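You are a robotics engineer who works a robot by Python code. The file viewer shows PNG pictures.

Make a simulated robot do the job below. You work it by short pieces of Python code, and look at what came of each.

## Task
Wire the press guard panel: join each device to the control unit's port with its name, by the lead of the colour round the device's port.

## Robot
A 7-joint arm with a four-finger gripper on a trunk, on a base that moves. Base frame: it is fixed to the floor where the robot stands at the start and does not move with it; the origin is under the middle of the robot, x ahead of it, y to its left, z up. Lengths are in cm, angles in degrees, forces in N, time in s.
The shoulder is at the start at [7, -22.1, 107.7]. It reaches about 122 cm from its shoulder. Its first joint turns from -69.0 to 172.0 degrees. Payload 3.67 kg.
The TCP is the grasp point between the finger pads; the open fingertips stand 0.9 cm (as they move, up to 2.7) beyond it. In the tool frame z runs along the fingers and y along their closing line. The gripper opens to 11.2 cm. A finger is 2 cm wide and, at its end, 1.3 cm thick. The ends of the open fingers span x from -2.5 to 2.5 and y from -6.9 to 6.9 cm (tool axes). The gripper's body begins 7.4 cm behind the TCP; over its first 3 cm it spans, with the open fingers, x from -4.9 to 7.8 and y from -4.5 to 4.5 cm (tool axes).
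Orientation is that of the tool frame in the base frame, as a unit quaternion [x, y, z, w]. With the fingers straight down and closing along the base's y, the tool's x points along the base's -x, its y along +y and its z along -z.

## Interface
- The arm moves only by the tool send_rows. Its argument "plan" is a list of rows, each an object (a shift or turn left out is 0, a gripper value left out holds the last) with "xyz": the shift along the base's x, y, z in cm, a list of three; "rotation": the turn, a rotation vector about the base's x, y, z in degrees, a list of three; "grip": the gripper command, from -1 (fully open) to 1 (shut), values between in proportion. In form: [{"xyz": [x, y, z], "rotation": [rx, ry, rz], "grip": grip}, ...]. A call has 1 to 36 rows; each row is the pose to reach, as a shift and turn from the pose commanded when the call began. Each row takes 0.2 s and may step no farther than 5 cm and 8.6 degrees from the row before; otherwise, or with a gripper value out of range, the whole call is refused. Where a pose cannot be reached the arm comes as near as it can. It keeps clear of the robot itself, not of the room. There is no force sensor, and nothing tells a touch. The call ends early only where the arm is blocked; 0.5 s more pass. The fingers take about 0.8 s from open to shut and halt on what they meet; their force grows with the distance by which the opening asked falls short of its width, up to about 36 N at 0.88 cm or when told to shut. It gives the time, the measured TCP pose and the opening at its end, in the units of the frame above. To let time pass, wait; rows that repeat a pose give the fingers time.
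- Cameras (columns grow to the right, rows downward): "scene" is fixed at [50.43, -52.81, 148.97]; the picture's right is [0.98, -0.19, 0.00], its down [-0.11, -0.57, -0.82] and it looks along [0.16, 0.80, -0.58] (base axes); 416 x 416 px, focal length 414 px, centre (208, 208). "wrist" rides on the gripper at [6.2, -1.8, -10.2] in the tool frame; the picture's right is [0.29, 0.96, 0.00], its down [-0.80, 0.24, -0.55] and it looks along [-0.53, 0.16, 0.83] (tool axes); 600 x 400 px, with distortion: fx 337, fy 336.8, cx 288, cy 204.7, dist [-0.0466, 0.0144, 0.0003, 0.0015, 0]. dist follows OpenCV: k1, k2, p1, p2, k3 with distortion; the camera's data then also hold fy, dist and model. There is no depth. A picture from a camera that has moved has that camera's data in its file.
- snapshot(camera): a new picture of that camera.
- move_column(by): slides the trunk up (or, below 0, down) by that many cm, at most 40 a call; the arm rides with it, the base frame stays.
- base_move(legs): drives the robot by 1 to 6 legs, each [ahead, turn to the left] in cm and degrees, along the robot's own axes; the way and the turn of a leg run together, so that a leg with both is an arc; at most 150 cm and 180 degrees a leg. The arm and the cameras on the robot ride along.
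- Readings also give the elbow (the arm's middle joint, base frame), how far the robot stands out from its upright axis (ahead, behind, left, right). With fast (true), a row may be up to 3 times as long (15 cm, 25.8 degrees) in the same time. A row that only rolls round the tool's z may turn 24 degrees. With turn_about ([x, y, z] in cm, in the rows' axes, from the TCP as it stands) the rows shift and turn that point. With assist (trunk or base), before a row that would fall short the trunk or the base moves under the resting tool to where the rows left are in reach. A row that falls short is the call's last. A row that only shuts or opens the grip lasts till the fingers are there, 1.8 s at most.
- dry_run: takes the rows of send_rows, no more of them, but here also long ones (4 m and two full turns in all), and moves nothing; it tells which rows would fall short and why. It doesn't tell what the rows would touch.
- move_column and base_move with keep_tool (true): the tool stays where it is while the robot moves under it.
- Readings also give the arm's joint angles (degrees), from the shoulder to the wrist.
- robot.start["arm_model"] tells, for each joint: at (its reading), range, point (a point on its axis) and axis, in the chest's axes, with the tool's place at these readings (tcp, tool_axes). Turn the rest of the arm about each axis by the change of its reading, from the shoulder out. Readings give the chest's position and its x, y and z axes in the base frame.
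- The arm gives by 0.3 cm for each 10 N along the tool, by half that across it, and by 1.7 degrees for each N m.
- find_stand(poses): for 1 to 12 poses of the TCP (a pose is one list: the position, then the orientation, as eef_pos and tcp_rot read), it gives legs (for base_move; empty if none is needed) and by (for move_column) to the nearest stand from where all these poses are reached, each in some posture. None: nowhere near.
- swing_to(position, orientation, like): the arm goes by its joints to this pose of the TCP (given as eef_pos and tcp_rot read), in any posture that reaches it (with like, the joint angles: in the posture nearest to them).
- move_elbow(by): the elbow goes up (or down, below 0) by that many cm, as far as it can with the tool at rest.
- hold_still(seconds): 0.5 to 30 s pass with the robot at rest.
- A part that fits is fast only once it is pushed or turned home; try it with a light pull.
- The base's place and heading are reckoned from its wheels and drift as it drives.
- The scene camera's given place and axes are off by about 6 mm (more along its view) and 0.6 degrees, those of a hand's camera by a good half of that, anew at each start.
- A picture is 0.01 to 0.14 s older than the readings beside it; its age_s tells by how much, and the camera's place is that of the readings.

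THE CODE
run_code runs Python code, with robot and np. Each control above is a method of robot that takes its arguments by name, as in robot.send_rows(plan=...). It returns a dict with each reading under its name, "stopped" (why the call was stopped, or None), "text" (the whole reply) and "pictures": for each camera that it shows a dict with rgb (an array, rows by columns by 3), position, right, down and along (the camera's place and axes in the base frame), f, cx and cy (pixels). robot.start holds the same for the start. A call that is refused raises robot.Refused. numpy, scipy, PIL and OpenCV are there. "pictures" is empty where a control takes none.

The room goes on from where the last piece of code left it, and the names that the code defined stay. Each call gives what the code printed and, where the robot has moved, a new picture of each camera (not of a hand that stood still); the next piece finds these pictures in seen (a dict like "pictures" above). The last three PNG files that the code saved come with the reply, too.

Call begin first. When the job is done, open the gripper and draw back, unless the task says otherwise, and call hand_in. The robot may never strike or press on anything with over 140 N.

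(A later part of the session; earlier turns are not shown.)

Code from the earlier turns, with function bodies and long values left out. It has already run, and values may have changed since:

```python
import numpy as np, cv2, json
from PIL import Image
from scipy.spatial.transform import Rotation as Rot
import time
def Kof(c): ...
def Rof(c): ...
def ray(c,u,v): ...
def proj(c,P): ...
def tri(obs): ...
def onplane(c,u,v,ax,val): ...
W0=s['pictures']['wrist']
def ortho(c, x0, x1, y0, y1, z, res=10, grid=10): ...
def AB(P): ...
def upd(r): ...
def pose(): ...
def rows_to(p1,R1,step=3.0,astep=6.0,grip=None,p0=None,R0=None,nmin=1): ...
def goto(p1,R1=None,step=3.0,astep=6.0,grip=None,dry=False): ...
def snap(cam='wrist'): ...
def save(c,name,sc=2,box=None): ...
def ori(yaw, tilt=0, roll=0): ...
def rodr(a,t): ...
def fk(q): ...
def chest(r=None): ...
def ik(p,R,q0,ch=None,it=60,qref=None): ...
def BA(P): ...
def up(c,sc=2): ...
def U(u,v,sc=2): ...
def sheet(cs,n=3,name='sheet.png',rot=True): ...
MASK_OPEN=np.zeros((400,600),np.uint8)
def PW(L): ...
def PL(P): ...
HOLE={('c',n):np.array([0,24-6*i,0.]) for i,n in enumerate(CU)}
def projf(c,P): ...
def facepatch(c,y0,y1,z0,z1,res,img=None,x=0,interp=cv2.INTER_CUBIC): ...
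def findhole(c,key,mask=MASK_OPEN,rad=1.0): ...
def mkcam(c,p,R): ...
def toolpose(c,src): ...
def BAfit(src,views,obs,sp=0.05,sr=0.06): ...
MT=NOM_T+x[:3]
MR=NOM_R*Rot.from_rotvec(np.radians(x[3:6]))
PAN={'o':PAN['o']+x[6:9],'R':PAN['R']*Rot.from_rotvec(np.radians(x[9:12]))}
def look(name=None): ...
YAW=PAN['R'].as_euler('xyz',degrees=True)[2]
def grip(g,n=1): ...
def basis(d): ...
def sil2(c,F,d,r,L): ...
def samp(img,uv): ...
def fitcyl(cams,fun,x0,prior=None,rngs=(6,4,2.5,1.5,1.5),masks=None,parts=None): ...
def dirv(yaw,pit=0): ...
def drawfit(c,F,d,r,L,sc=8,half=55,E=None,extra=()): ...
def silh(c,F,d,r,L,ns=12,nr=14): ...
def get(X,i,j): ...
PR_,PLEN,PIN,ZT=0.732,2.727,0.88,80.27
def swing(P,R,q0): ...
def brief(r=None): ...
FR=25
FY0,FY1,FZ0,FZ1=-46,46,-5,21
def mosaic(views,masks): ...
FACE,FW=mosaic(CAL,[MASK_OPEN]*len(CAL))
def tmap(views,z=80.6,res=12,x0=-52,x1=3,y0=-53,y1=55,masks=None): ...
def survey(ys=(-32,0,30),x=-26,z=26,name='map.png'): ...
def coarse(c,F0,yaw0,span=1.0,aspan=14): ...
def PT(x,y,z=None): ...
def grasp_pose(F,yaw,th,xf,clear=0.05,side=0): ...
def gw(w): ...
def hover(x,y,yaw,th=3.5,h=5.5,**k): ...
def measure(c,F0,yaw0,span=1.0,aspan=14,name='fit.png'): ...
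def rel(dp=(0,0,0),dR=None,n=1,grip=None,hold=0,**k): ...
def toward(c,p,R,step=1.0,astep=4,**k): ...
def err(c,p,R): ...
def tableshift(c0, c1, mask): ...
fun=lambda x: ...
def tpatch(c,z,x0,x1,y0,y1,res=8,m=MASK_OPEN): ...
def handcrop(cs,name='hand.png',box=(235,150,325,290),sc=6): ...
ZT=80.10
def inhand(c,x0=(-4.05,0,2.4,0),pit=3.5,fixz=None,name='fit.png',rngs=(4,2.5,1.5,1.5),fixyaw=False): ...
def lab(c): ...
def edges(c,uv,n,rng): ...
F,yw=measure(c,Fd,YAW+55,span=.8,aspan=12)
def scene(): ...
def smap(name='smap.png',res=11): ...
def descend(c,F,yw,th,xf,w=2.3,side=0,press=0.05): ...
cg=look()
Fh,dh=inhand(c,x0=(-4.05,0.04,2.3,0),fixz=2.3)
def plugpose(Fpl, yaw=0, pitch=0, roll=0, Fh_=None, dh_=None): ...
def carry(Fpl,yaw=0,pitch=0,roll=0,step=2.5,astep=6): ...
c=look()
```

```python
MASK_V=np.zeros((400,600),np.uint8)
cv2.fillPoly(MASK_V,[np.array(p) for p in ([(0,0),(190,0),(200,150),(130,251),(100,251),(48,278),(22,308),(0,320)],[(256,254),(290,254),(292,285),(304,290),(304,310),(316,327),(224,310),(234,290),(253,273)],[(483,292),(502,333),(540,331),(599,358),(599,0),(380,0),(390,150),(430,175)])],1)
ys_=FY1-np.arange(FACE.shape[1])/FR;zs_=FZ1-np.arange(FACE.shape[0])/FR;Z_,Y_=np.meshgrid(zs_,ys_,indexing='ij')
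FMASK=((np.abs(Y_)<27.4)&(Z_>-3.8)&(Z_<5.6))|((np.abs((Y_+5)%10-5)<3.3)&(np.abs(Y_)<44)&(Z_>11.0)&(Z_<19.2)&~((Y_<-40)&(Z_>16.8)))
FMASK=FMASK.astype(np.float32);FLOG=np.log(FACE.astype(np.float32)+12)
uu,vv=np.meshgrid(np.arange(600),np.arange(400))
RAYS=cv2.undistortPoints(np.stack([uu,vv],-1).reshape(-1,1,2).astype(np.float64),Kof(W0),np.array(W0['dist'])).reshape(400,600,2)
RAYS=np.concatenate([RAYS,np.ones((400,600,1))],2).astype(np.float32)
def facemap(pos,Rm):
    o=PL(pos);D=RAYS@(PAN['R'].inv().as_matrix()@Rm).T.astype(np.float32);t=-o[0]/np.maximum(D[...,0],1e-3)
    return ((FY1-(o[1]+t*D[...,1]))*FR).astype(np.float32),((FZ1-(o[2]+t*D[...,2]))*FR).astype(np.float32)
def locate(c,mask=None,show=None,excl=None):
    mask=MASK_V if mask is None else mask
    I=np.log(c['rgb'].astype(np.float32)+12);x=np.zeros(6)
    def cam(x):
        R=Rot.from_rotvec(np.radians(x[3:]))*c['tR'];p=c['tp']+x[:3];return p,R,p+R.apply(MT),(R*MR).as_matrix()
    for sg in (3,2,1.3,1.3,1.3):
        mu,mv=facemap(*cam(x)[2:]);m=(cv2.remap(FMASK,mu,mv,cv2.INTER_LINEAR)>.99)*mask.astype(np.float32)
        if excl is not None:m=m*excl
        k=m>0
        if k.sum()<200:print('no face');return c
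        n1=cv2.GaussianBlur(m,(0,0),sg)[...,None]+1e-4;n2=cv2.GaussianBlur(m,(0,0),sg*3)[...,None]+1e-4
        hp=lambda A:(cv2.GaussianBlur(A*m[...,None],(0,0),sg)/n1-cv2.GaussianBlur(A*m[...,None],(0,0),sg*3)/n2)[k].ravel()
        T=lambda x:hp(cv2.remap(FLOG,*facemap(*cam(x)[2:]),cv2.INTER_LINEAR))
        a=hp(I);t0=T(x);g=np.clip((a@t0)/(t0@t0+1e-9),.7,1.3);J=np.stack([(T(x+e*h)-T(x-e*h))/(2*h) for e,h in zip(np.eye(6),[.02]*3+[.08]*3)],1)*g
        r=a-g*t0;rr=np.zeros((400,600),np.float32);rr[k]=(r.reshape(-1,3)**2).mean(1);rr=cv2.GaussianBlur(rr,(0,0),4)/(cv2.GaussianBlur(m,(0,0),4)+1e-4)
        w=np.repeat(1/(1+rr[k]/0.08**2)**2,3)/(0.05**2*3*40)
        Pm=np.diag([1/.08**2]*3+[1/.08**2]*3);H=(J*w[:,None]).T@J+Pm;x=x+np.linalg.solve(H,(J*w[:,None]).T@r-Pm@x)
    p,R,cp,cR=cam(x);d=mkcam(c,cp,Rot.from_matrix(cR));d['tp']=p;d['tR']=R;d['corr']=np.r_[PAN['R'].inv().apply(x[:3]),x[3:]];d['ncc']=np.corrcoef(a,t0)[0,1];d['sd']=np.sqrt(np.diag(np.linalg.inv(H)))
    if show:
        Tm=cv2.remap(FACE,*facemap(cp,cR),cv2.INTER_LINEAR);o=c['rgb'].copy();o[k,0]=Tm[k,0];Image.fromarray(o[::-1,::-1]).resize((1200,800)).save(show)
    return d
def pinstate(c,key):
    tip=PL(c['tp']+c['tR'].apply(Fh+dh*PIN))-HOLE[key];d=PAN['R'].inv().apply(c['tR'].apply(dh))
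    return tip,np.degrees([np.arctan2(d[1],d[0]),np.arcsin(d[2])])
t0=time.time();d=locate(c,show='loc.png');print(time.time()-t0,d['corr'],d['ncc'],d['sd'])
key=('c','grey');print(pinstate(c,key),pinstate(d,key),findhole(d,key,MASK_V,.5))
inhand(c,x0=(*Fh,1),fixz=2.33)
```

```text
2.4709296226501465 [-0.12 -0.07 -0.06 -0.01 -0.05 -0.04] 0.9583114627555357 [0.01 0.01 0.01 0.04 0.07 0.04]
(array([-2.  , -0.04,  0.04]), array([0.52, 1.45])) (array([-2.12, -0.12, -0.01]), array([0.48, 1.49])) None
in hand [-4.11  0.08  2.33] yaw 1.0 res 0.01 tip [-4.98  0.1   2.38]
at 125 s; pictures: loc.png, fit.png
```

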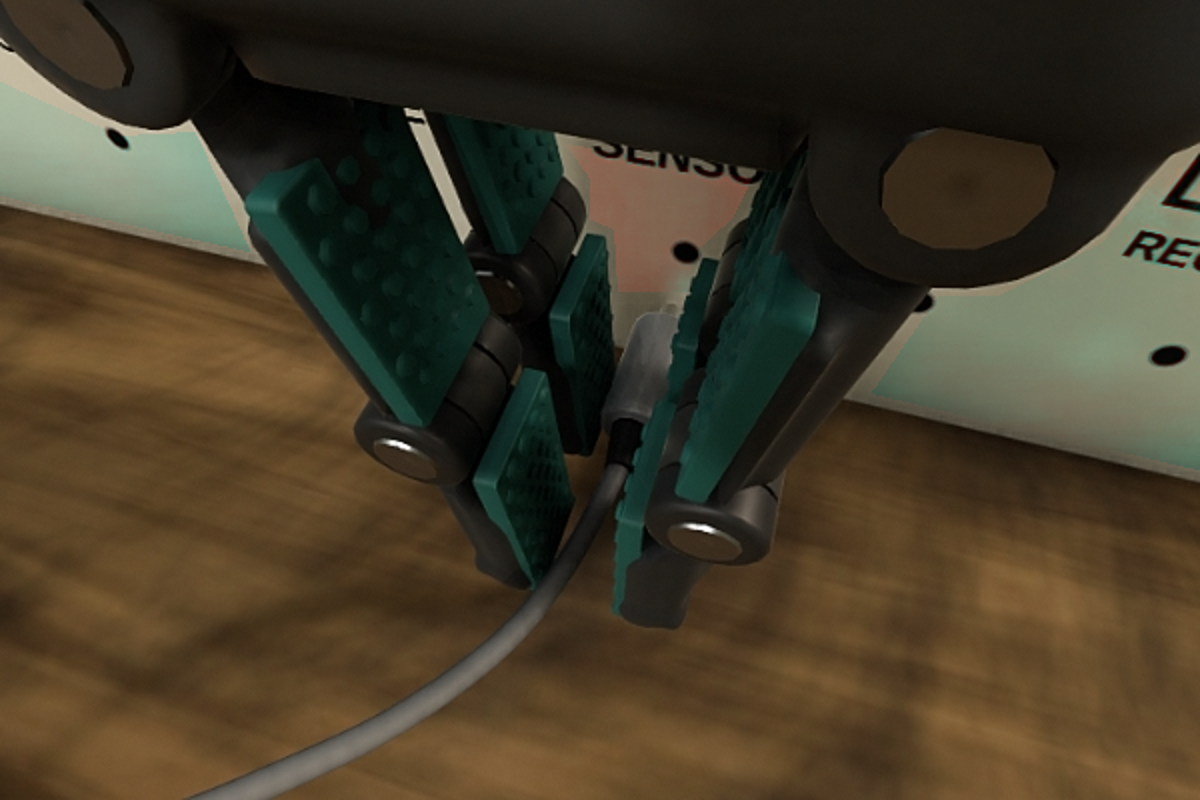

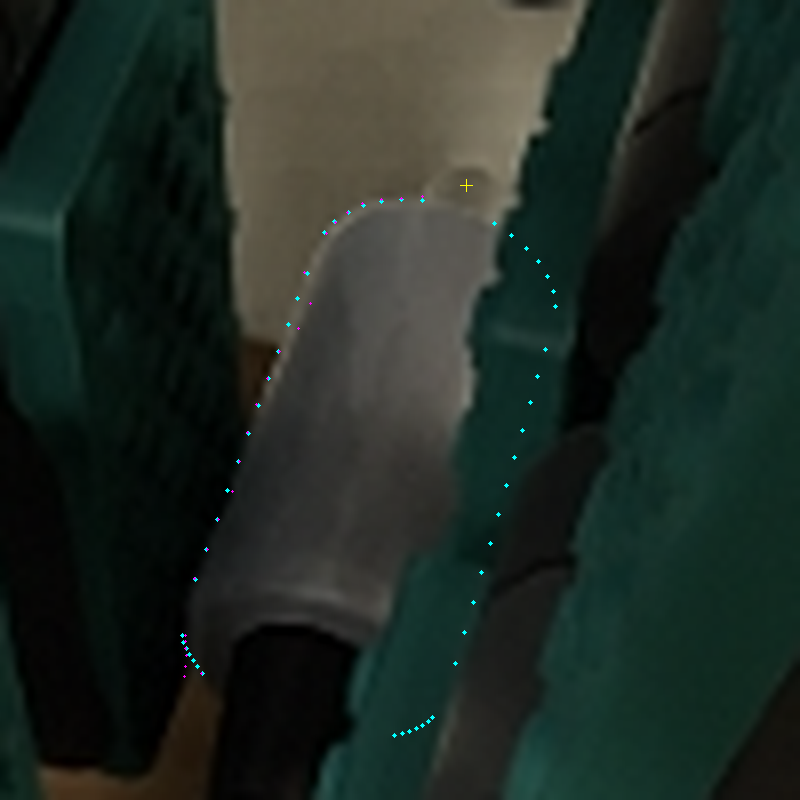

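```python
Fh=np.array([-4.10,0.07,2.33])
def seeport(key,pr=True):
    c=look();d=locate(c);tip,ang=pinstate(d,key)
    if pr:print('tip',tip,'yaw/pitch',ang,'ncc',round(d.get('ncc',0),2),'corr',d.get('corr',np.zeros(3))[:3],'sd',d.get('sd',np.zeros(3))[:3].max().round(3),'w',c['w'])
    return d,tip,ang
def turn_to(ang,yaw,pitch):
    return PAN['R']*Rot.from_euler('z',yaw-ang[0],degrees=True)*Rot.from_euler('y',-(pitch-ang[1]),degrees=True)*PAN['R'].inv()
def servo(key,xs,pitch=1.5,yaw=0.3,tol=0.05,n=7,off=(0,0),first=None):
    for i in range(n):
        d,tip,ang=first if (i==0 and first) else seeport(key)
        e=np.array([xs,*off])-tip
        if np.hypot(*e[1:])<tol and abs(e[0])<0.15 and abs(ang[0]-yaw)<.8 and abs(ang[1]-pitch)<.7:break
        if i==n-1:print('not converged');break
        dR=turn_to(ang,yaw,pitch) if (abs(ang[0]-yaw)>.5 or abs(ang[1]-pitch)>.5) else Rot.identity()
        v=d['tR'].apply(Fh+dh*PIN)
        rel(PAN['R'].apply(e)+v-dR.apply(v),dR,n=max(1,int(np.ceil(np.linalg.norm(e)/.5))),hold=1)
    return d,tip,ang
st=servo(key,-0.35);handcrop([st[0]],box=(225,190,325,310),sc=8);
```

```text
tip [-2.1  -0.11 -0.04] yaw/pitch [0.48 1.49] ncc 0.96 corr [-0.12 -0.07 -0.06] sd 0.012 w 1.52
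tip [-0.5  -0.05  0.02] yaw/pitch [0.5  1.54] ncc 0.97 corr [-0.13 -0.04  0.1 ] sd 0.008 w 1.52
tip [-0.32 -0.07 -0.04] yaw/pitch [0.48 1.55] ncc 0.97 corr [-0.12 -0.06  0.09] sd 0.008 w 1.52
tip [-0.35  0.03  0.02] yaw/pitch [0.53 1.55] ncc 0.97 corr [-0.14 -0.03  0.02] sd 0.008 w 1.52
at 127 s; pictures: scene, wrist, hand.png
```

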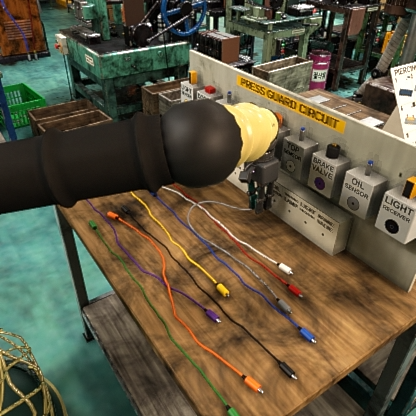

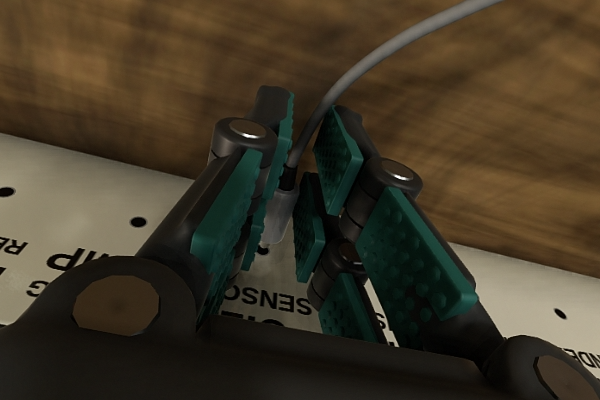

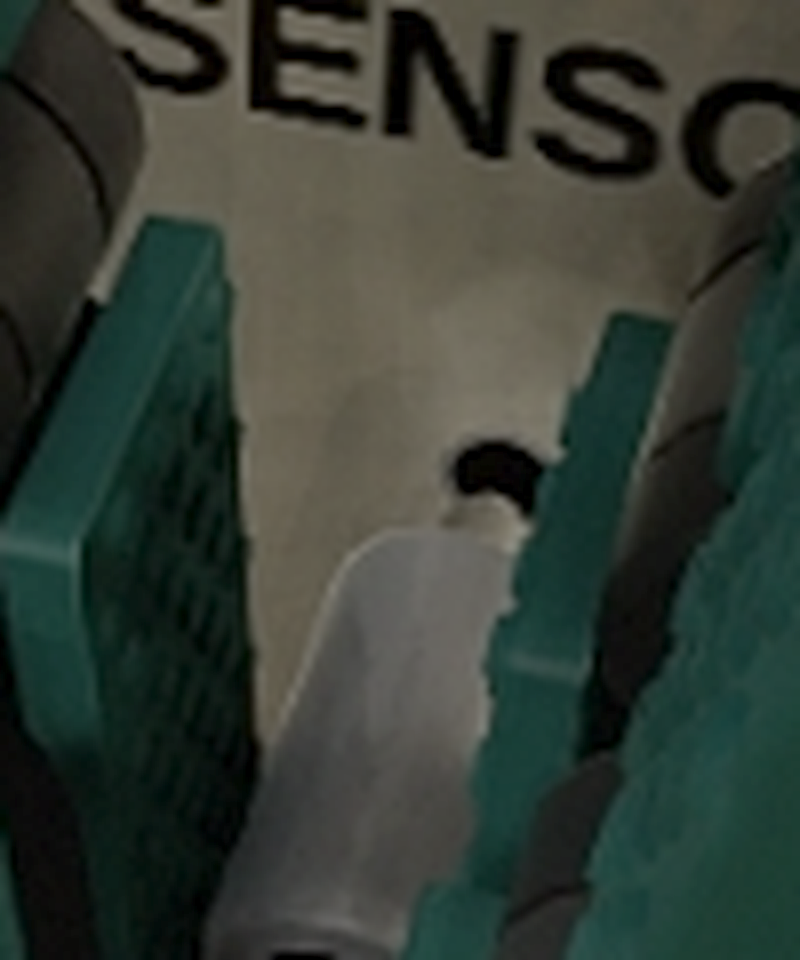

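```python
NX=PAN['R'].apply([1,0,0])
def boxgap(d):
    # gap between the gripper's side box and the device faces
    P=PL(d['tp']+d['tR'].apply([[-4.9,0,z] for z in(-8.3,-11.7)]));return round(float(-P[0,0]-(P[1,0]-P[0,0])*np.clip((10.68-P[0,2])/(P[1,2]-P[0,2]),0,1)),2)
cs=[st[0]];cmd=st[1][0]
for i in range(5):
    rel(NX*0.25,hold=1);cmd+=.25;print(round(cmd,2),end=' ');d,tip,ang=seeport(key);cs.append(d);print('   box',boxgap(d))
    if cmd-tip[0]>0.35:break
handcrop(cs,box=(240,170,300,280),sc=5);
```

```text
-0.1 tip [-0.07  0.03  0.03] yaw/pitch [0.51 1.54] ncc 0.96 corr [-0.13 -0.07  0.11] sd 0.007 w 1.52
   box 1.09
0.15 tip [0.15 0.04 0.02] yaw/pitch [0.53 1.44] ncc 0.96 corr [-0.07 -0.05 -0.06] sd 0.007 w 1.52
   box 0.85
0.4 tip [0.35 0.05 0.02] yaw/pitch [0.25 1.3 ] ncc 0.95 corr [-0.11 -0.06 -0.03] sd 0.007 w 1.52
   box 0.63
0.65 tip [0.47 0.06 0.02] yaw/pitch [0.31 1.31] ncc 0.95 corr [-0.06 -0.05  0.02] sd 0.006 w 1.5
   box 0.5
0.9 tip [0.75 0.06 0.03] yaw/pitch [0.42 1.46] ncc 0.94 corr [-0.05 -0.09 -0.01] sd 0.006 w 1.5
   box 0.25
at 131 s; pictures: scene, wrist, hand.png
```

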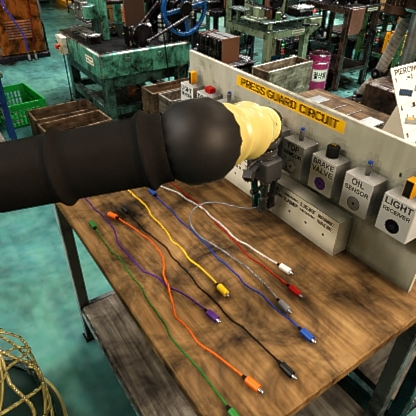

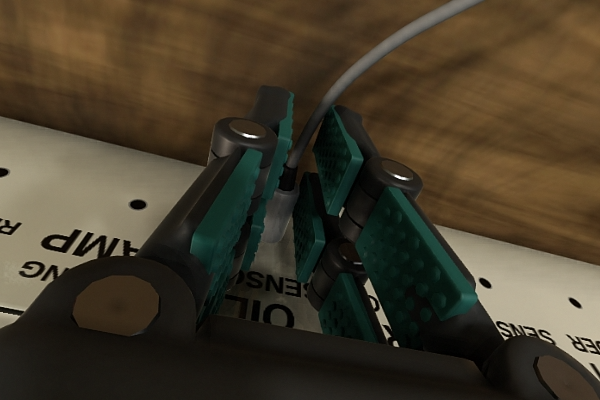

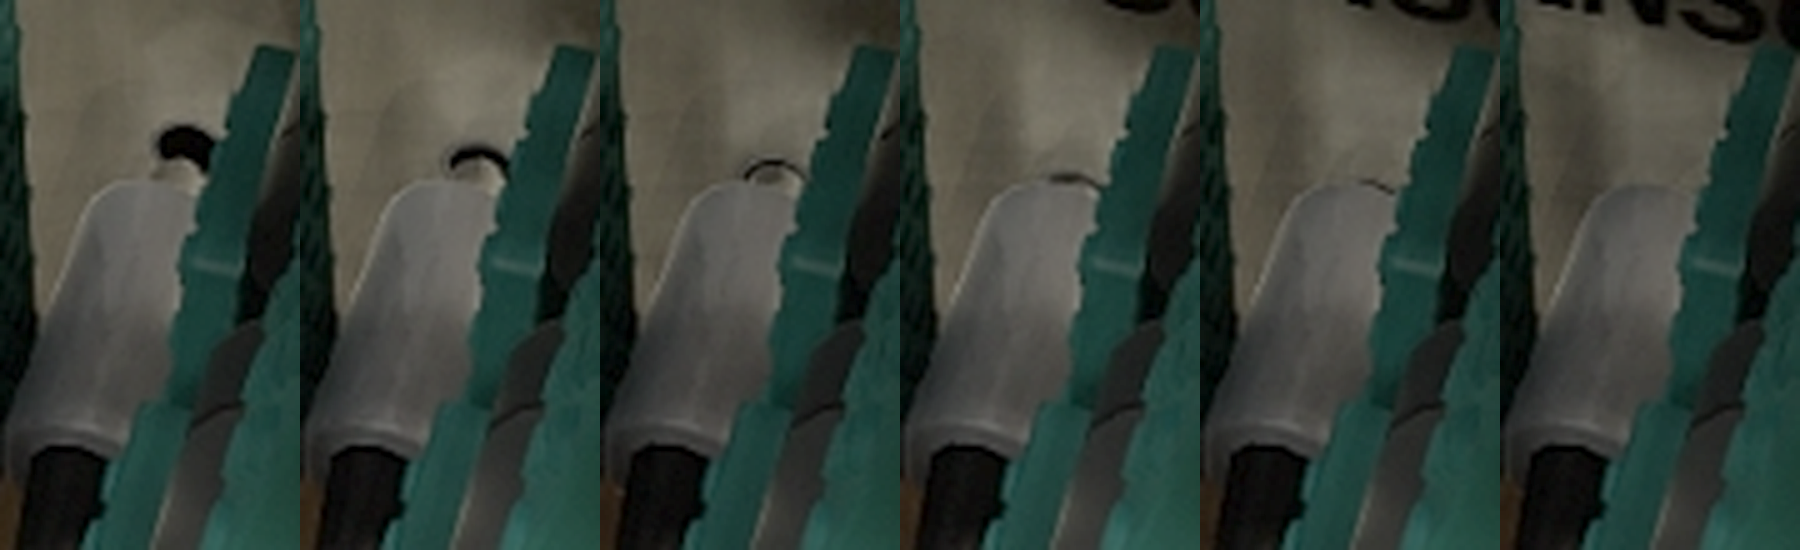

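```python
cs=[d]
for i in range(3):
    rel(NX*0.15,hold=1);cmd+=.15;print(round(cmd,2),end=' ');d,tip,ang=seeport(key);cs.append(d);print('   box',boxgap(d))
    if cmd-tip[0]>0.42:break
handcrop(cs,box=(240,170,300,280),sc=5);inhand(d,x0=(*Fh,1),fixz=2.33)
```

```text
1.05 tip [0.81 0.06 0.03] yaw/pitch [0.59 1.44] ncc 0.94 corr [-0.09 -0.07  0.1 ] sd 0.006 w 1.5
   box 0.19
1.2 tip [0.94 0.06 0.03] yaw/pitch [0.58 1.73] ncc 0.93 corr [-0.08 -0.02  0.09] sd 0.006 w 1.5
   box 0.12
1.35 tip [1.05 0.06 0.06] yaw/pitch [0.55 2.2 ] ncc 0.93 corr [-0.15 -0.05  0.06] sd 0.007 w 1.5
   box 0.09
in hand [-3.96  0.05  2.33] yaw 0.1 res 0.0 tip [-4.84  0.05  2.38]
at 132 s; pictures: scene, wrist, hand.png, fit.png
```

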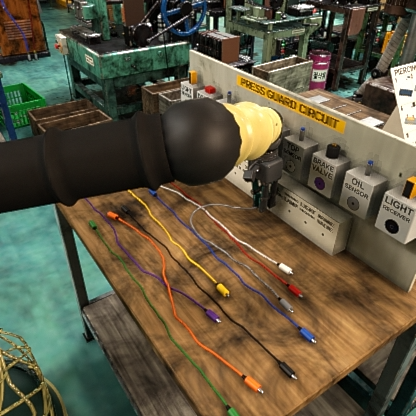

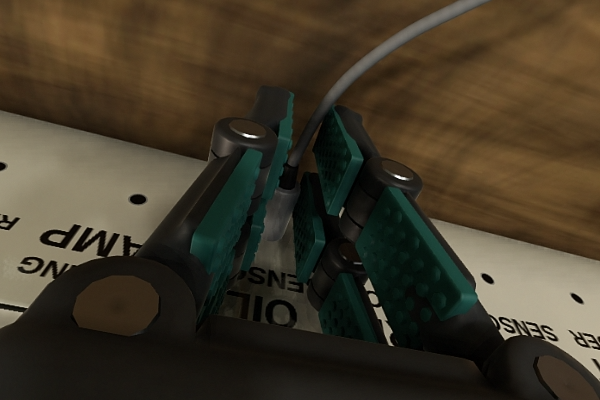

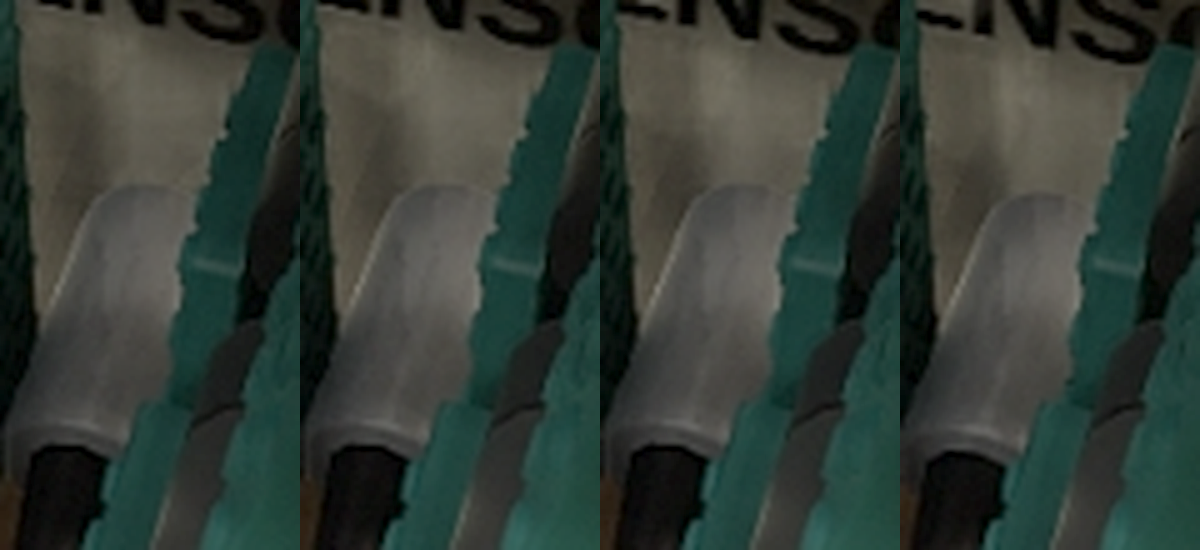

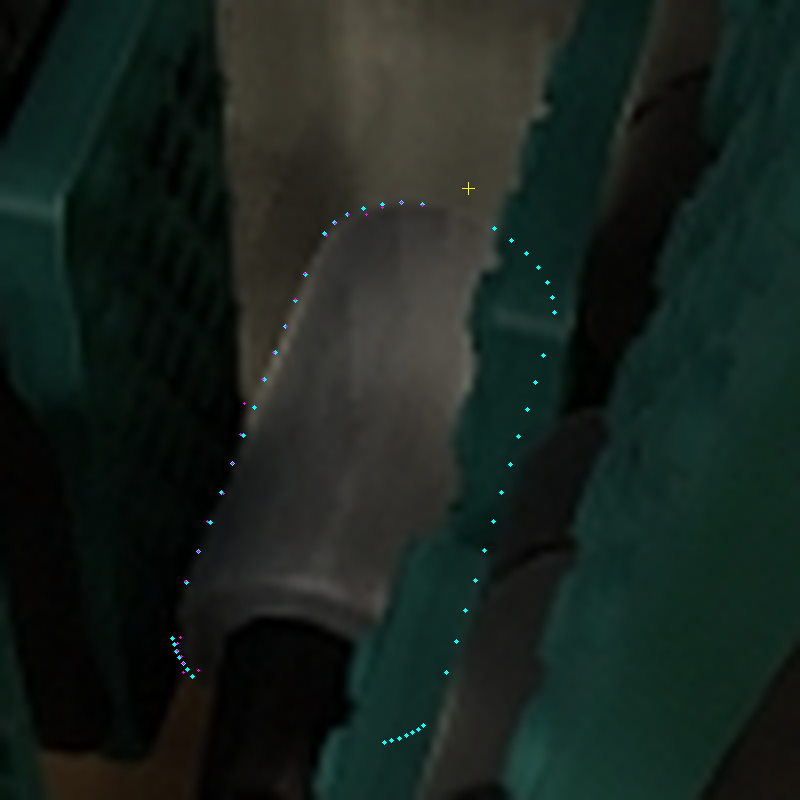

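```python
Fh,dh=inhand(d,x0=(*Fh,1),fixz=2.33,name=None)
cs=[d]
for i in range(4):
    rel(-NX*0.15,hold=1);cmd-=.15;print(round(cmd-0.14,2),end=' ');d,tip,ang=seeport(key);cs.append(d)
handcrop(cs,box=(240,170,300,280),sc=5);inhand(d,x0=(*Fh,1),fixz=2.33,name=None)
```

```text
in hand [-3.96  0.05  2.33] yaw 0.1 res 0.0 tip [-4.84  0.05  2.38]
1.06 tip [1.1  0.02 0.21] yaw/pitch [-0.37  3.3 ] ncc 0.93 corr [-0.11 -0.09  0.07] sd 0.006 w 1.44
0.91 tip [1.06 0.03 0.19] yaw/pitch [-0.31  2.95] ncc 0.93 corr [-0.14 -0.07  0.04] sd 0.007 w 1.44
0.76 tip [0.96 0.04 0.17] yaw/pitch [-0.35  2.47] ncc 0.93 corr [-0.03 -0.01 -0.01] sd 0.006 w 1.44
0.61 tip [0.93 0.04 0.18] yaw/pitch [-0.33  2.32] ncc 0.93 corr [-0.06 -0.05  0.03] sd 0.006 w 1.44
in hand [-3.69  0.02  2.33] yaw -0.7 res 0.01 tip [-4.57  0.01  2.38]
at 141 s; pictures: scene, wrist, hand.png
```

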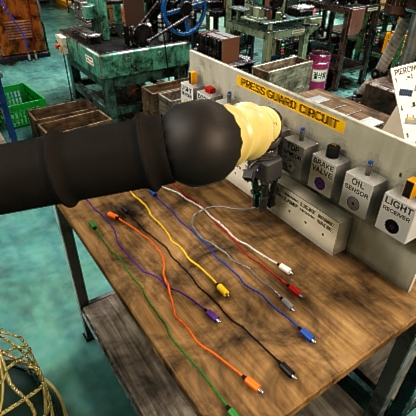

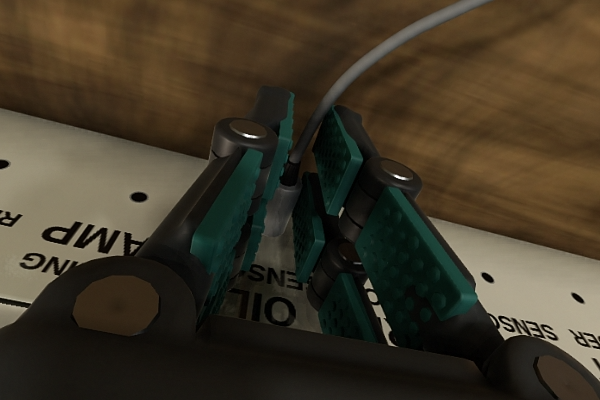

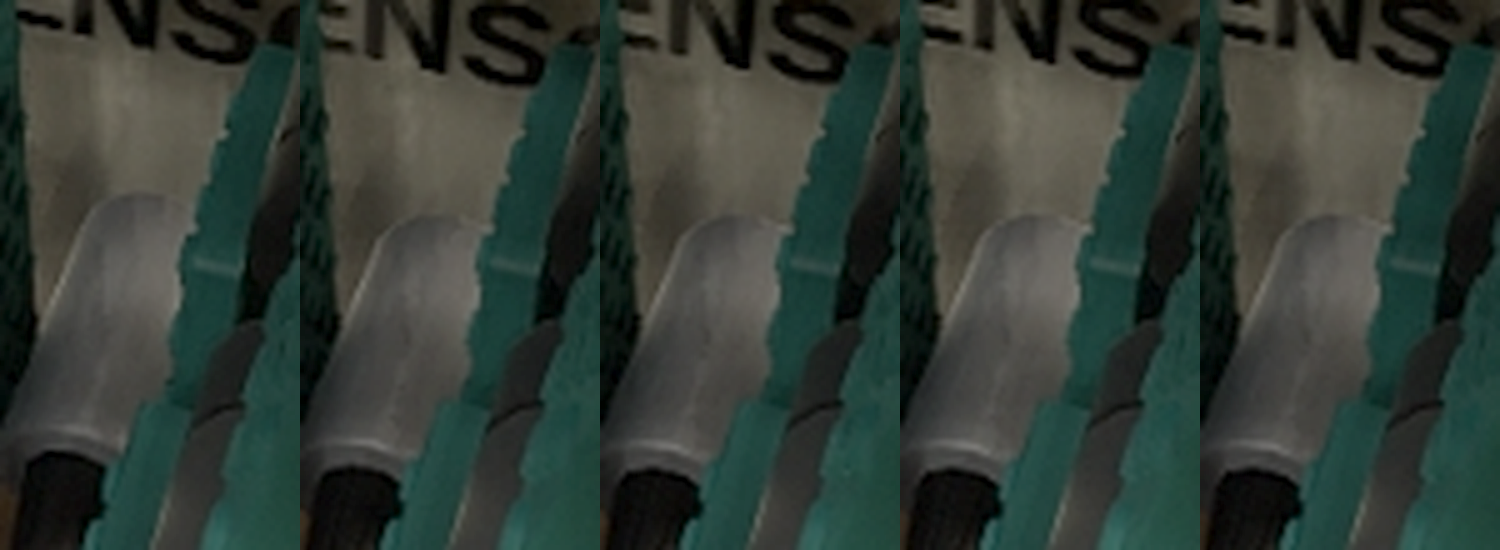

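```python
r=grip(gw(2.6));c1=look();rel(-NX*0.6+[0,0,0.3],n=2);rel(-NX*1.5+[0,0,3],n=4);grip(-1)
def inspect(key,side=1,name='insp.png',views=None):
    h=HOLE[key];out=[];ims=[]
    for (yaw,tilt,off) in views or [(70*side,0,(-7,-4*side,6.5)),(0,-18,(-8,0,8))]:
        r=goto(PW(h+off),ori(YAW+yaw,tilt),step=3);c=look();d=locate(c,MASK_OPEN);out.append(d)
        ims.append(drawfit(d,PW(h),NX,PR_,PLEN,sc=6,half=60))
    Image.fromarray((255*(np.hstack(ims)/255.)**.8).astype(np.uint8)).save(name);return out
ds=inspect(key,views=[(75,0,(-7.5,-3,7))]);up(ds[0]).save('w.png');brief();print(ds[0]['ncc'],ds[0]['corr'])
```

```text
t 148.0 PL [-7.5  -9.07  7.19] w 11.16 J [106, 42, 63, 85, -76, -75, -35] elb [-46. -37.  41.] stop None
0.9198295509193524 [-0.12 -0.07  0.03  0.01 -0.05  0.04]
at 148 s; pictures: scene, wrist, insp.png, w.png
```

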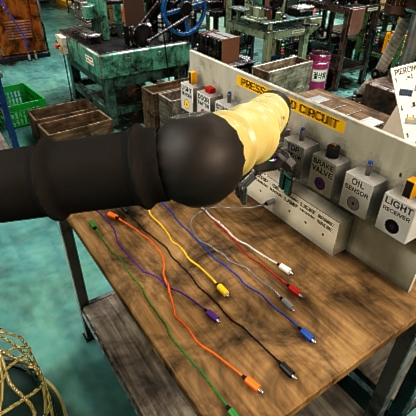

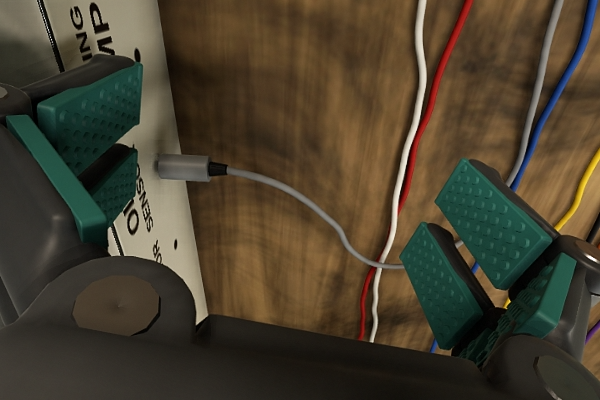

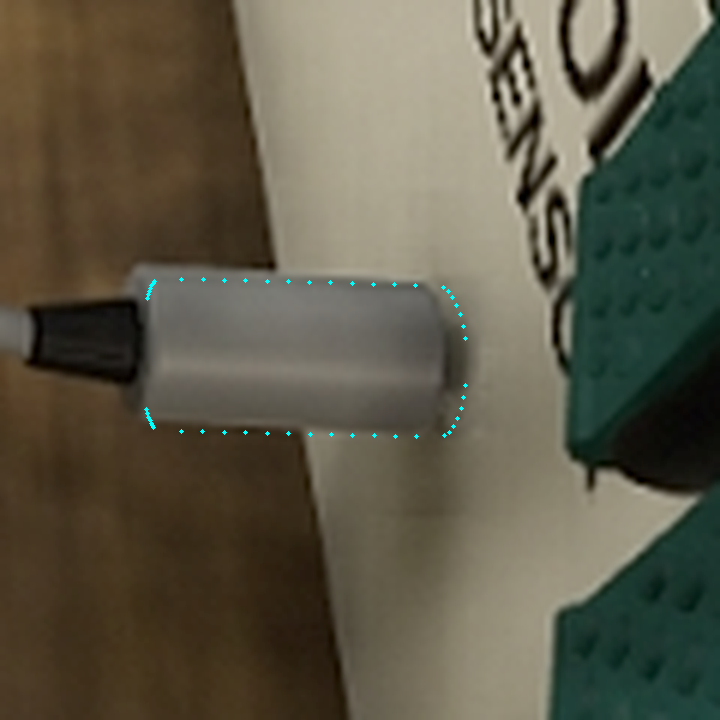

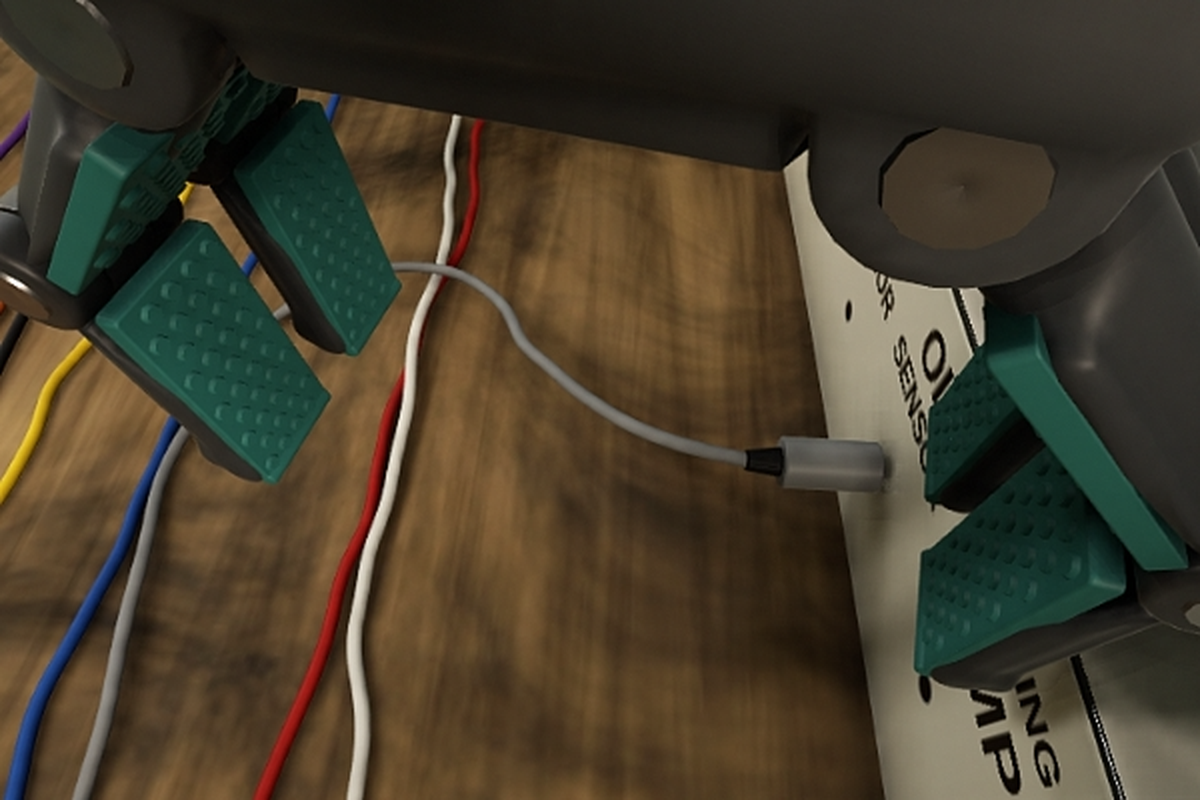

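```python
def seat(ds,key,x0=-0.1,masks=None,name='fit.png'):
    h=HOLE[key]
    def fun(x):
        d=dirv(x[1],x[2]);return PW(h+[x[0],x[3],x[4]]),PAN['R'].apply(d),PR_,PLEN
    x,m,E=fitcyl(ds,fun,[x0,0,0,0,0],prior=lambda x:np.array([x[1]/4*.3,x[2]/3*.3,x[3]/.03*.3,x[4]/.02*.3]),rngs=(4,2.5,1.5,1.5),masks=masks)
    print('seat',key,'gap',round(-x[0],3),'yaw,pitch',x[1:3].round(1),'yz',x[3:],'res',round(m,2))
    if name:Image.fromarray((255*(np.hstack([drawfit(d,*fun(x),sc=6,half=55,E=e) for d,e in zip(ds,E)])/255.)**.75).astype(np.uint8)).save(name)
    return x
x=seat(ds,key,-0.2)
goto(PW(HOLE[key]+(-10,-3,8)),grip=gw(4))
def holdpose(key,gap=0,tilt=15,xf=3.3,zf=1.2,roll=0):
    R=PAN['R']*Rot.from_euler('x',roll,degrees=True)*ori(0,tilt);return PW(HOLE[key]+[-gap,0,0])-R.apply([-xf,0,zf]),R
p,R=holdpose(key,0.2);goto(p+[0,0,5]-NX*1.5,R);goto(p-NX*0.3+[0,0,1],R,step=1.5);c=look();d=locate(c);print(d['ncc'],d['corr'])
toward(d,p,R,step=.5,hold=1);c=look();d=locate(c);print(err(d,p,R));x=seat([d],key,-0.2,name='fit2.png');up(c).save('w.png')
```

```text
seat ('c', 'grey') gap 0.31 yaw,pitch [ 0.5 -5.7] yz [-0.09  0.2 ] res 0.21
0.8449299991071033 [-0.05 -0.07  0.01  0.03 -0.04 -0.  ]
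(array([ 0.05, -0.08,  0.21]), array([ 0.32,  0.15, -0.14]))
seat ('c', 'grey') gap 0.4 yaw,pitch [-0.5 -3.7] yz [-0.01  0.18] res 0.12
at 154 s; pictures: scene, wrist, fit.png, fit2.png, w.png
```

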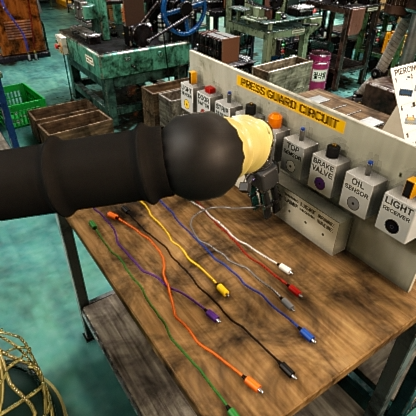

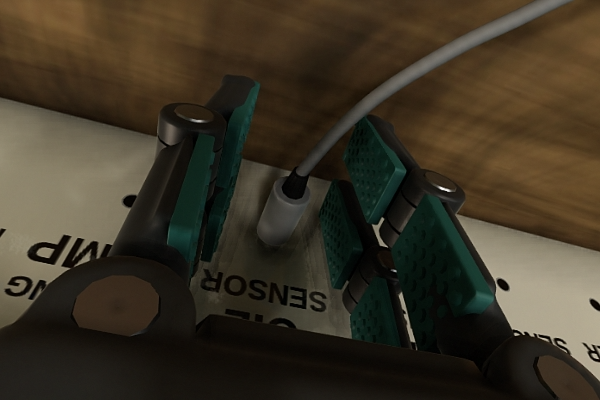

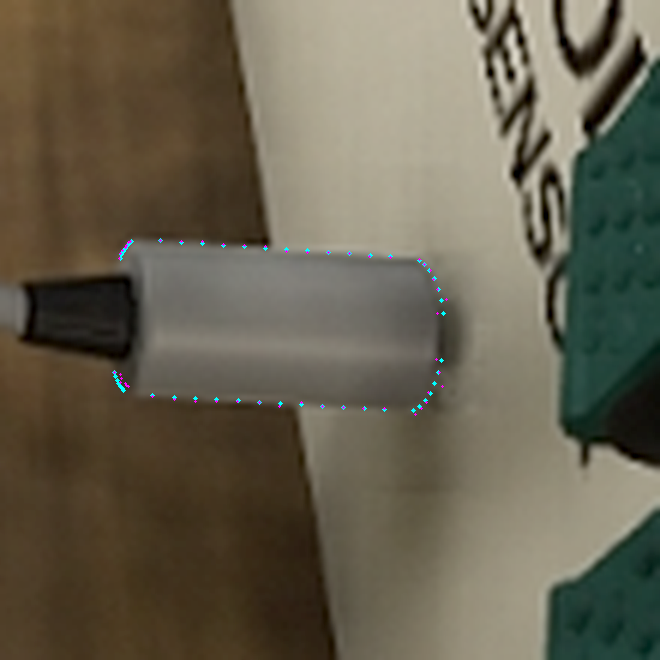

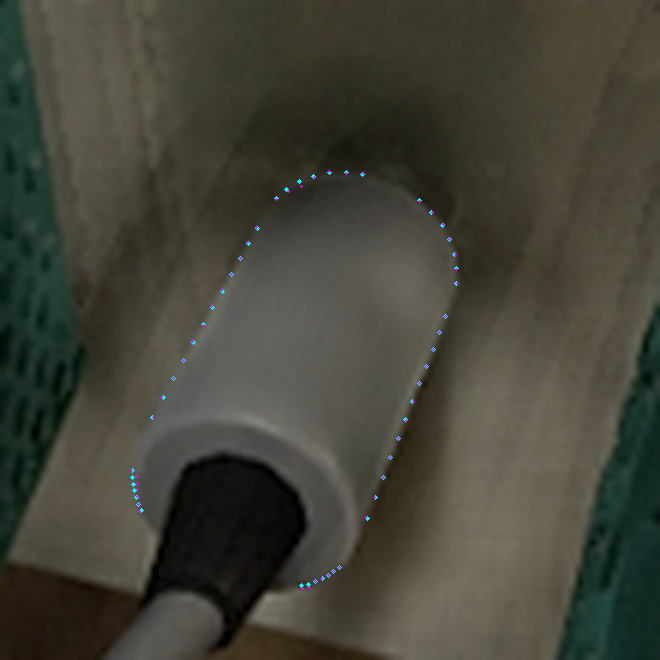

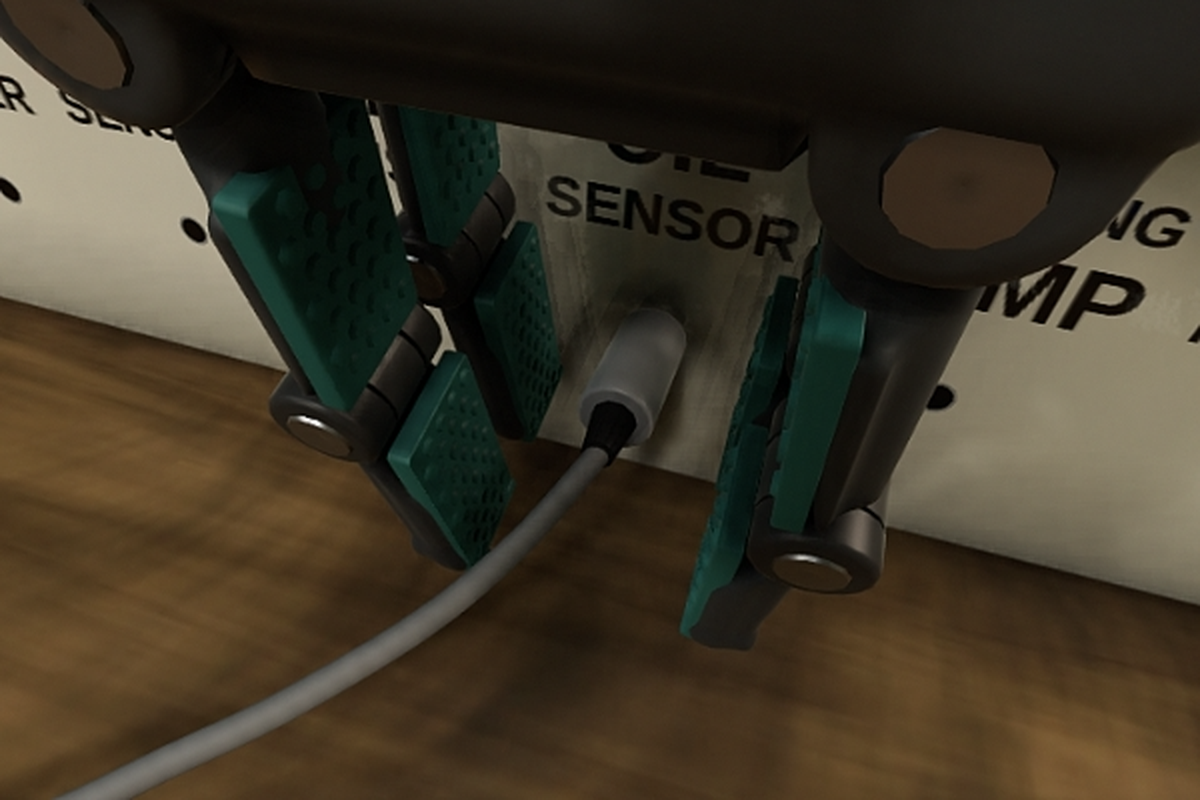

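```python
def fitcyl(cams,fun,x0,prior=None,rngs=(6,4,2.5,1.5,1.5),masks=None,parts=None):
    x=np.array(x0,float)
    for rng in rngs:
        E=[]
        for j,c in enumerate(cams):
            uv,n,ids=sil2(c,*fun(x));e,st=edges(c,uv,n,rng);w=np.clip(st/4,0,1)
            w*=(uv[:,0]>3)&(uv[:,0]<596)&(uv[:,1]>3)&(uv[:,1]<396)
            if masks is not None and masks[j] is not None:w*=samp(masks[j].astype(np.float32),uv[:,None])[:,0]>.99
            if parts is not None:w*=np.array(parts)[ids]
            E.append((e,n,w))
        raw=lambda x:np.concatenate([((sil2(c,*fun(x))[0]-e)*n).sum(1) for c,(e,n,w) in zip(cams,E)])
        w0=np.concatenate([e[2] for e in E]);wr=np.ones_like(w0)
        for it in range(5):
            full=lambda x:np.r_[raw(x)*w0*wr,prior(x) if prior else []]
            r=full(x);J=np.stack([(full(x+1e-3*e)-r)/1e-3 for e in np.eye(len(x))],1)
            x=x-np.linalg.solve(J.T@J+1e-6*np.eye(len(x)),J.T@r)
            rr=raw(x);wr=1/np.sqrt(1+(rr/max(.3,rng/5))**2)
    return x,np.median(np.abs(rr[w0>.3])) if (w0>.3).any() else 9,E
dB=d;h=HOLE[key]
fun=lambda x:(PW(h+[x[0],x[3],x[4]]),PAN['R'].apply(dirv(x[1],x[2])),x[5],x[6])
x,m,E=fitcyl([ds[0],dB],fun,[-.25,0,0,0,0,PR_,PLEN],rngs=(4,2.5,1.5,1.5));print(x.round(3).tolist(),m)
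seat([ds[0],dB],key,-.25);seat([dB],key,-.25,name=None);seat(ds,key,-.25,name=None)
```

```text
[-0.216, -0.74, -3.251, 0.019, 0.024, 0.747, 2.744] 0.20420413662322723
seat ('c', 'grey') gap 0.238 yaw,pitch [-1.1 -2.4] yz [0.   0.05] res 0.31
seat ('c', 'grey') gap 0.185 yaw,pitch [-1.2 -1.4] yz [0.01 0.03] res 0.27
seat ('c', 'grey') gap 0.225 yaw,pitch [-1.1 -3.5] yz [0.01 0.02] res 0.35
at 154 s; pictures: fit.png
```

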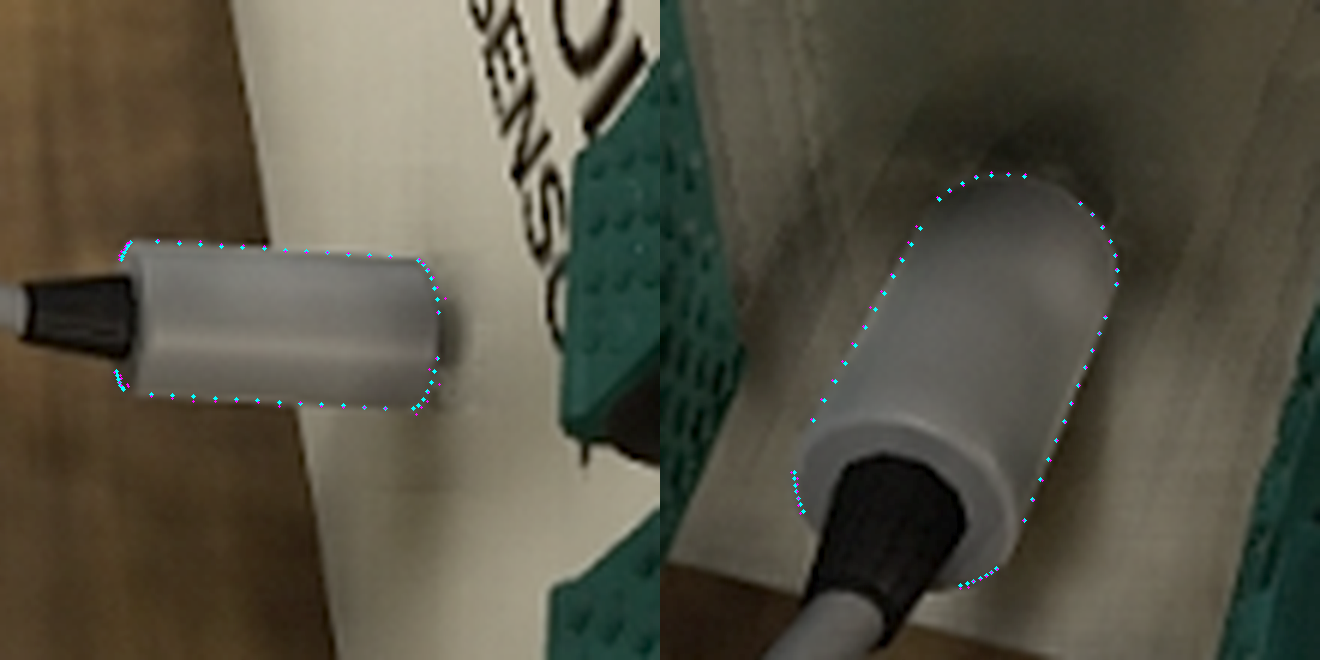

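```python
PR_,PLEN=0.747,2.745;ZP=ZT+0.75
p,R=holdpose(key,0.22);toward(dB,p,R,hold=1)
r=grip(1);c=look();d=locate(c);print(c['w'],err(d,p,R))
Fh=d['tR'].inv().apply(PW(HOLE[key]+[-0.22,0,0])-d['tp']);dh=d['tR'].inv().apply(NX);cmd=PIN-0.22;print(Fh)
cs=[d]
for i in range(4):
    rel(NX*0.15,hold=1);cmd+=.15;print(round(cmd,2),end=' ');d,tip,ang=seeport(key);cs.append(d)
    if cmd-tip[0]>0.42:break
rel(-NX*max(0,cmd-tip[0]-0.08),hold=1);d,tip,ang=seeport(key);cs.append(d)
r=grip(gw(4));c=look();d=locate(c);seat([d],key,-0.05)
handcrop(cs,box=(240,170,310,280),sc=4);
```

```text
1.41 (array([-0.13,  0.03, -0.05]), array([ 0.04, -0.19, -0.35]))
[-3.44 -0.01  1.2 ]
0.81 tip [ 0.66 -0.   -0.  ] yaw/pitch [-0.14  0.01] ncc 0.95 corr [-0.04 -0.08  0.02] sd 0.007 w 1.41
0.96 tip [ 0.71 -0.   -0.  ] yaw/pitch [-0.17  0.02] ncc 0.95 corr [-0.07 -0.04  0.02] sd 0.008 w 1.38
1.11 tip [ 0.86 -0.01 -0.01] yaw/pitch [-0.08 -0.08] ncc 0.94 corr [-0.14 -0.08  0.01] sd 0.008 w 1.38
1.26 tip [ 0.87 -0.01 -0.01] yaw/pitch [ 0.03 -0.07] ncc 0.94 corr [-0.14 -0.08  0.01] sd 0.008 w 1.38
tip [ 0.87 -0.01 -0.01] yaw/pitch [0.02 0.05] ncc 0.94 corr [-0.14 -0.08  0.02] sd 0.008 w 1.38
seat ('c', 'grey') gap -0.023 yaw,pitch [-0.4 -2.1] yz [0.01 0.01] res 0.11
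at 159 s; pictures: scene, wrist, fit.png, hand.png
```

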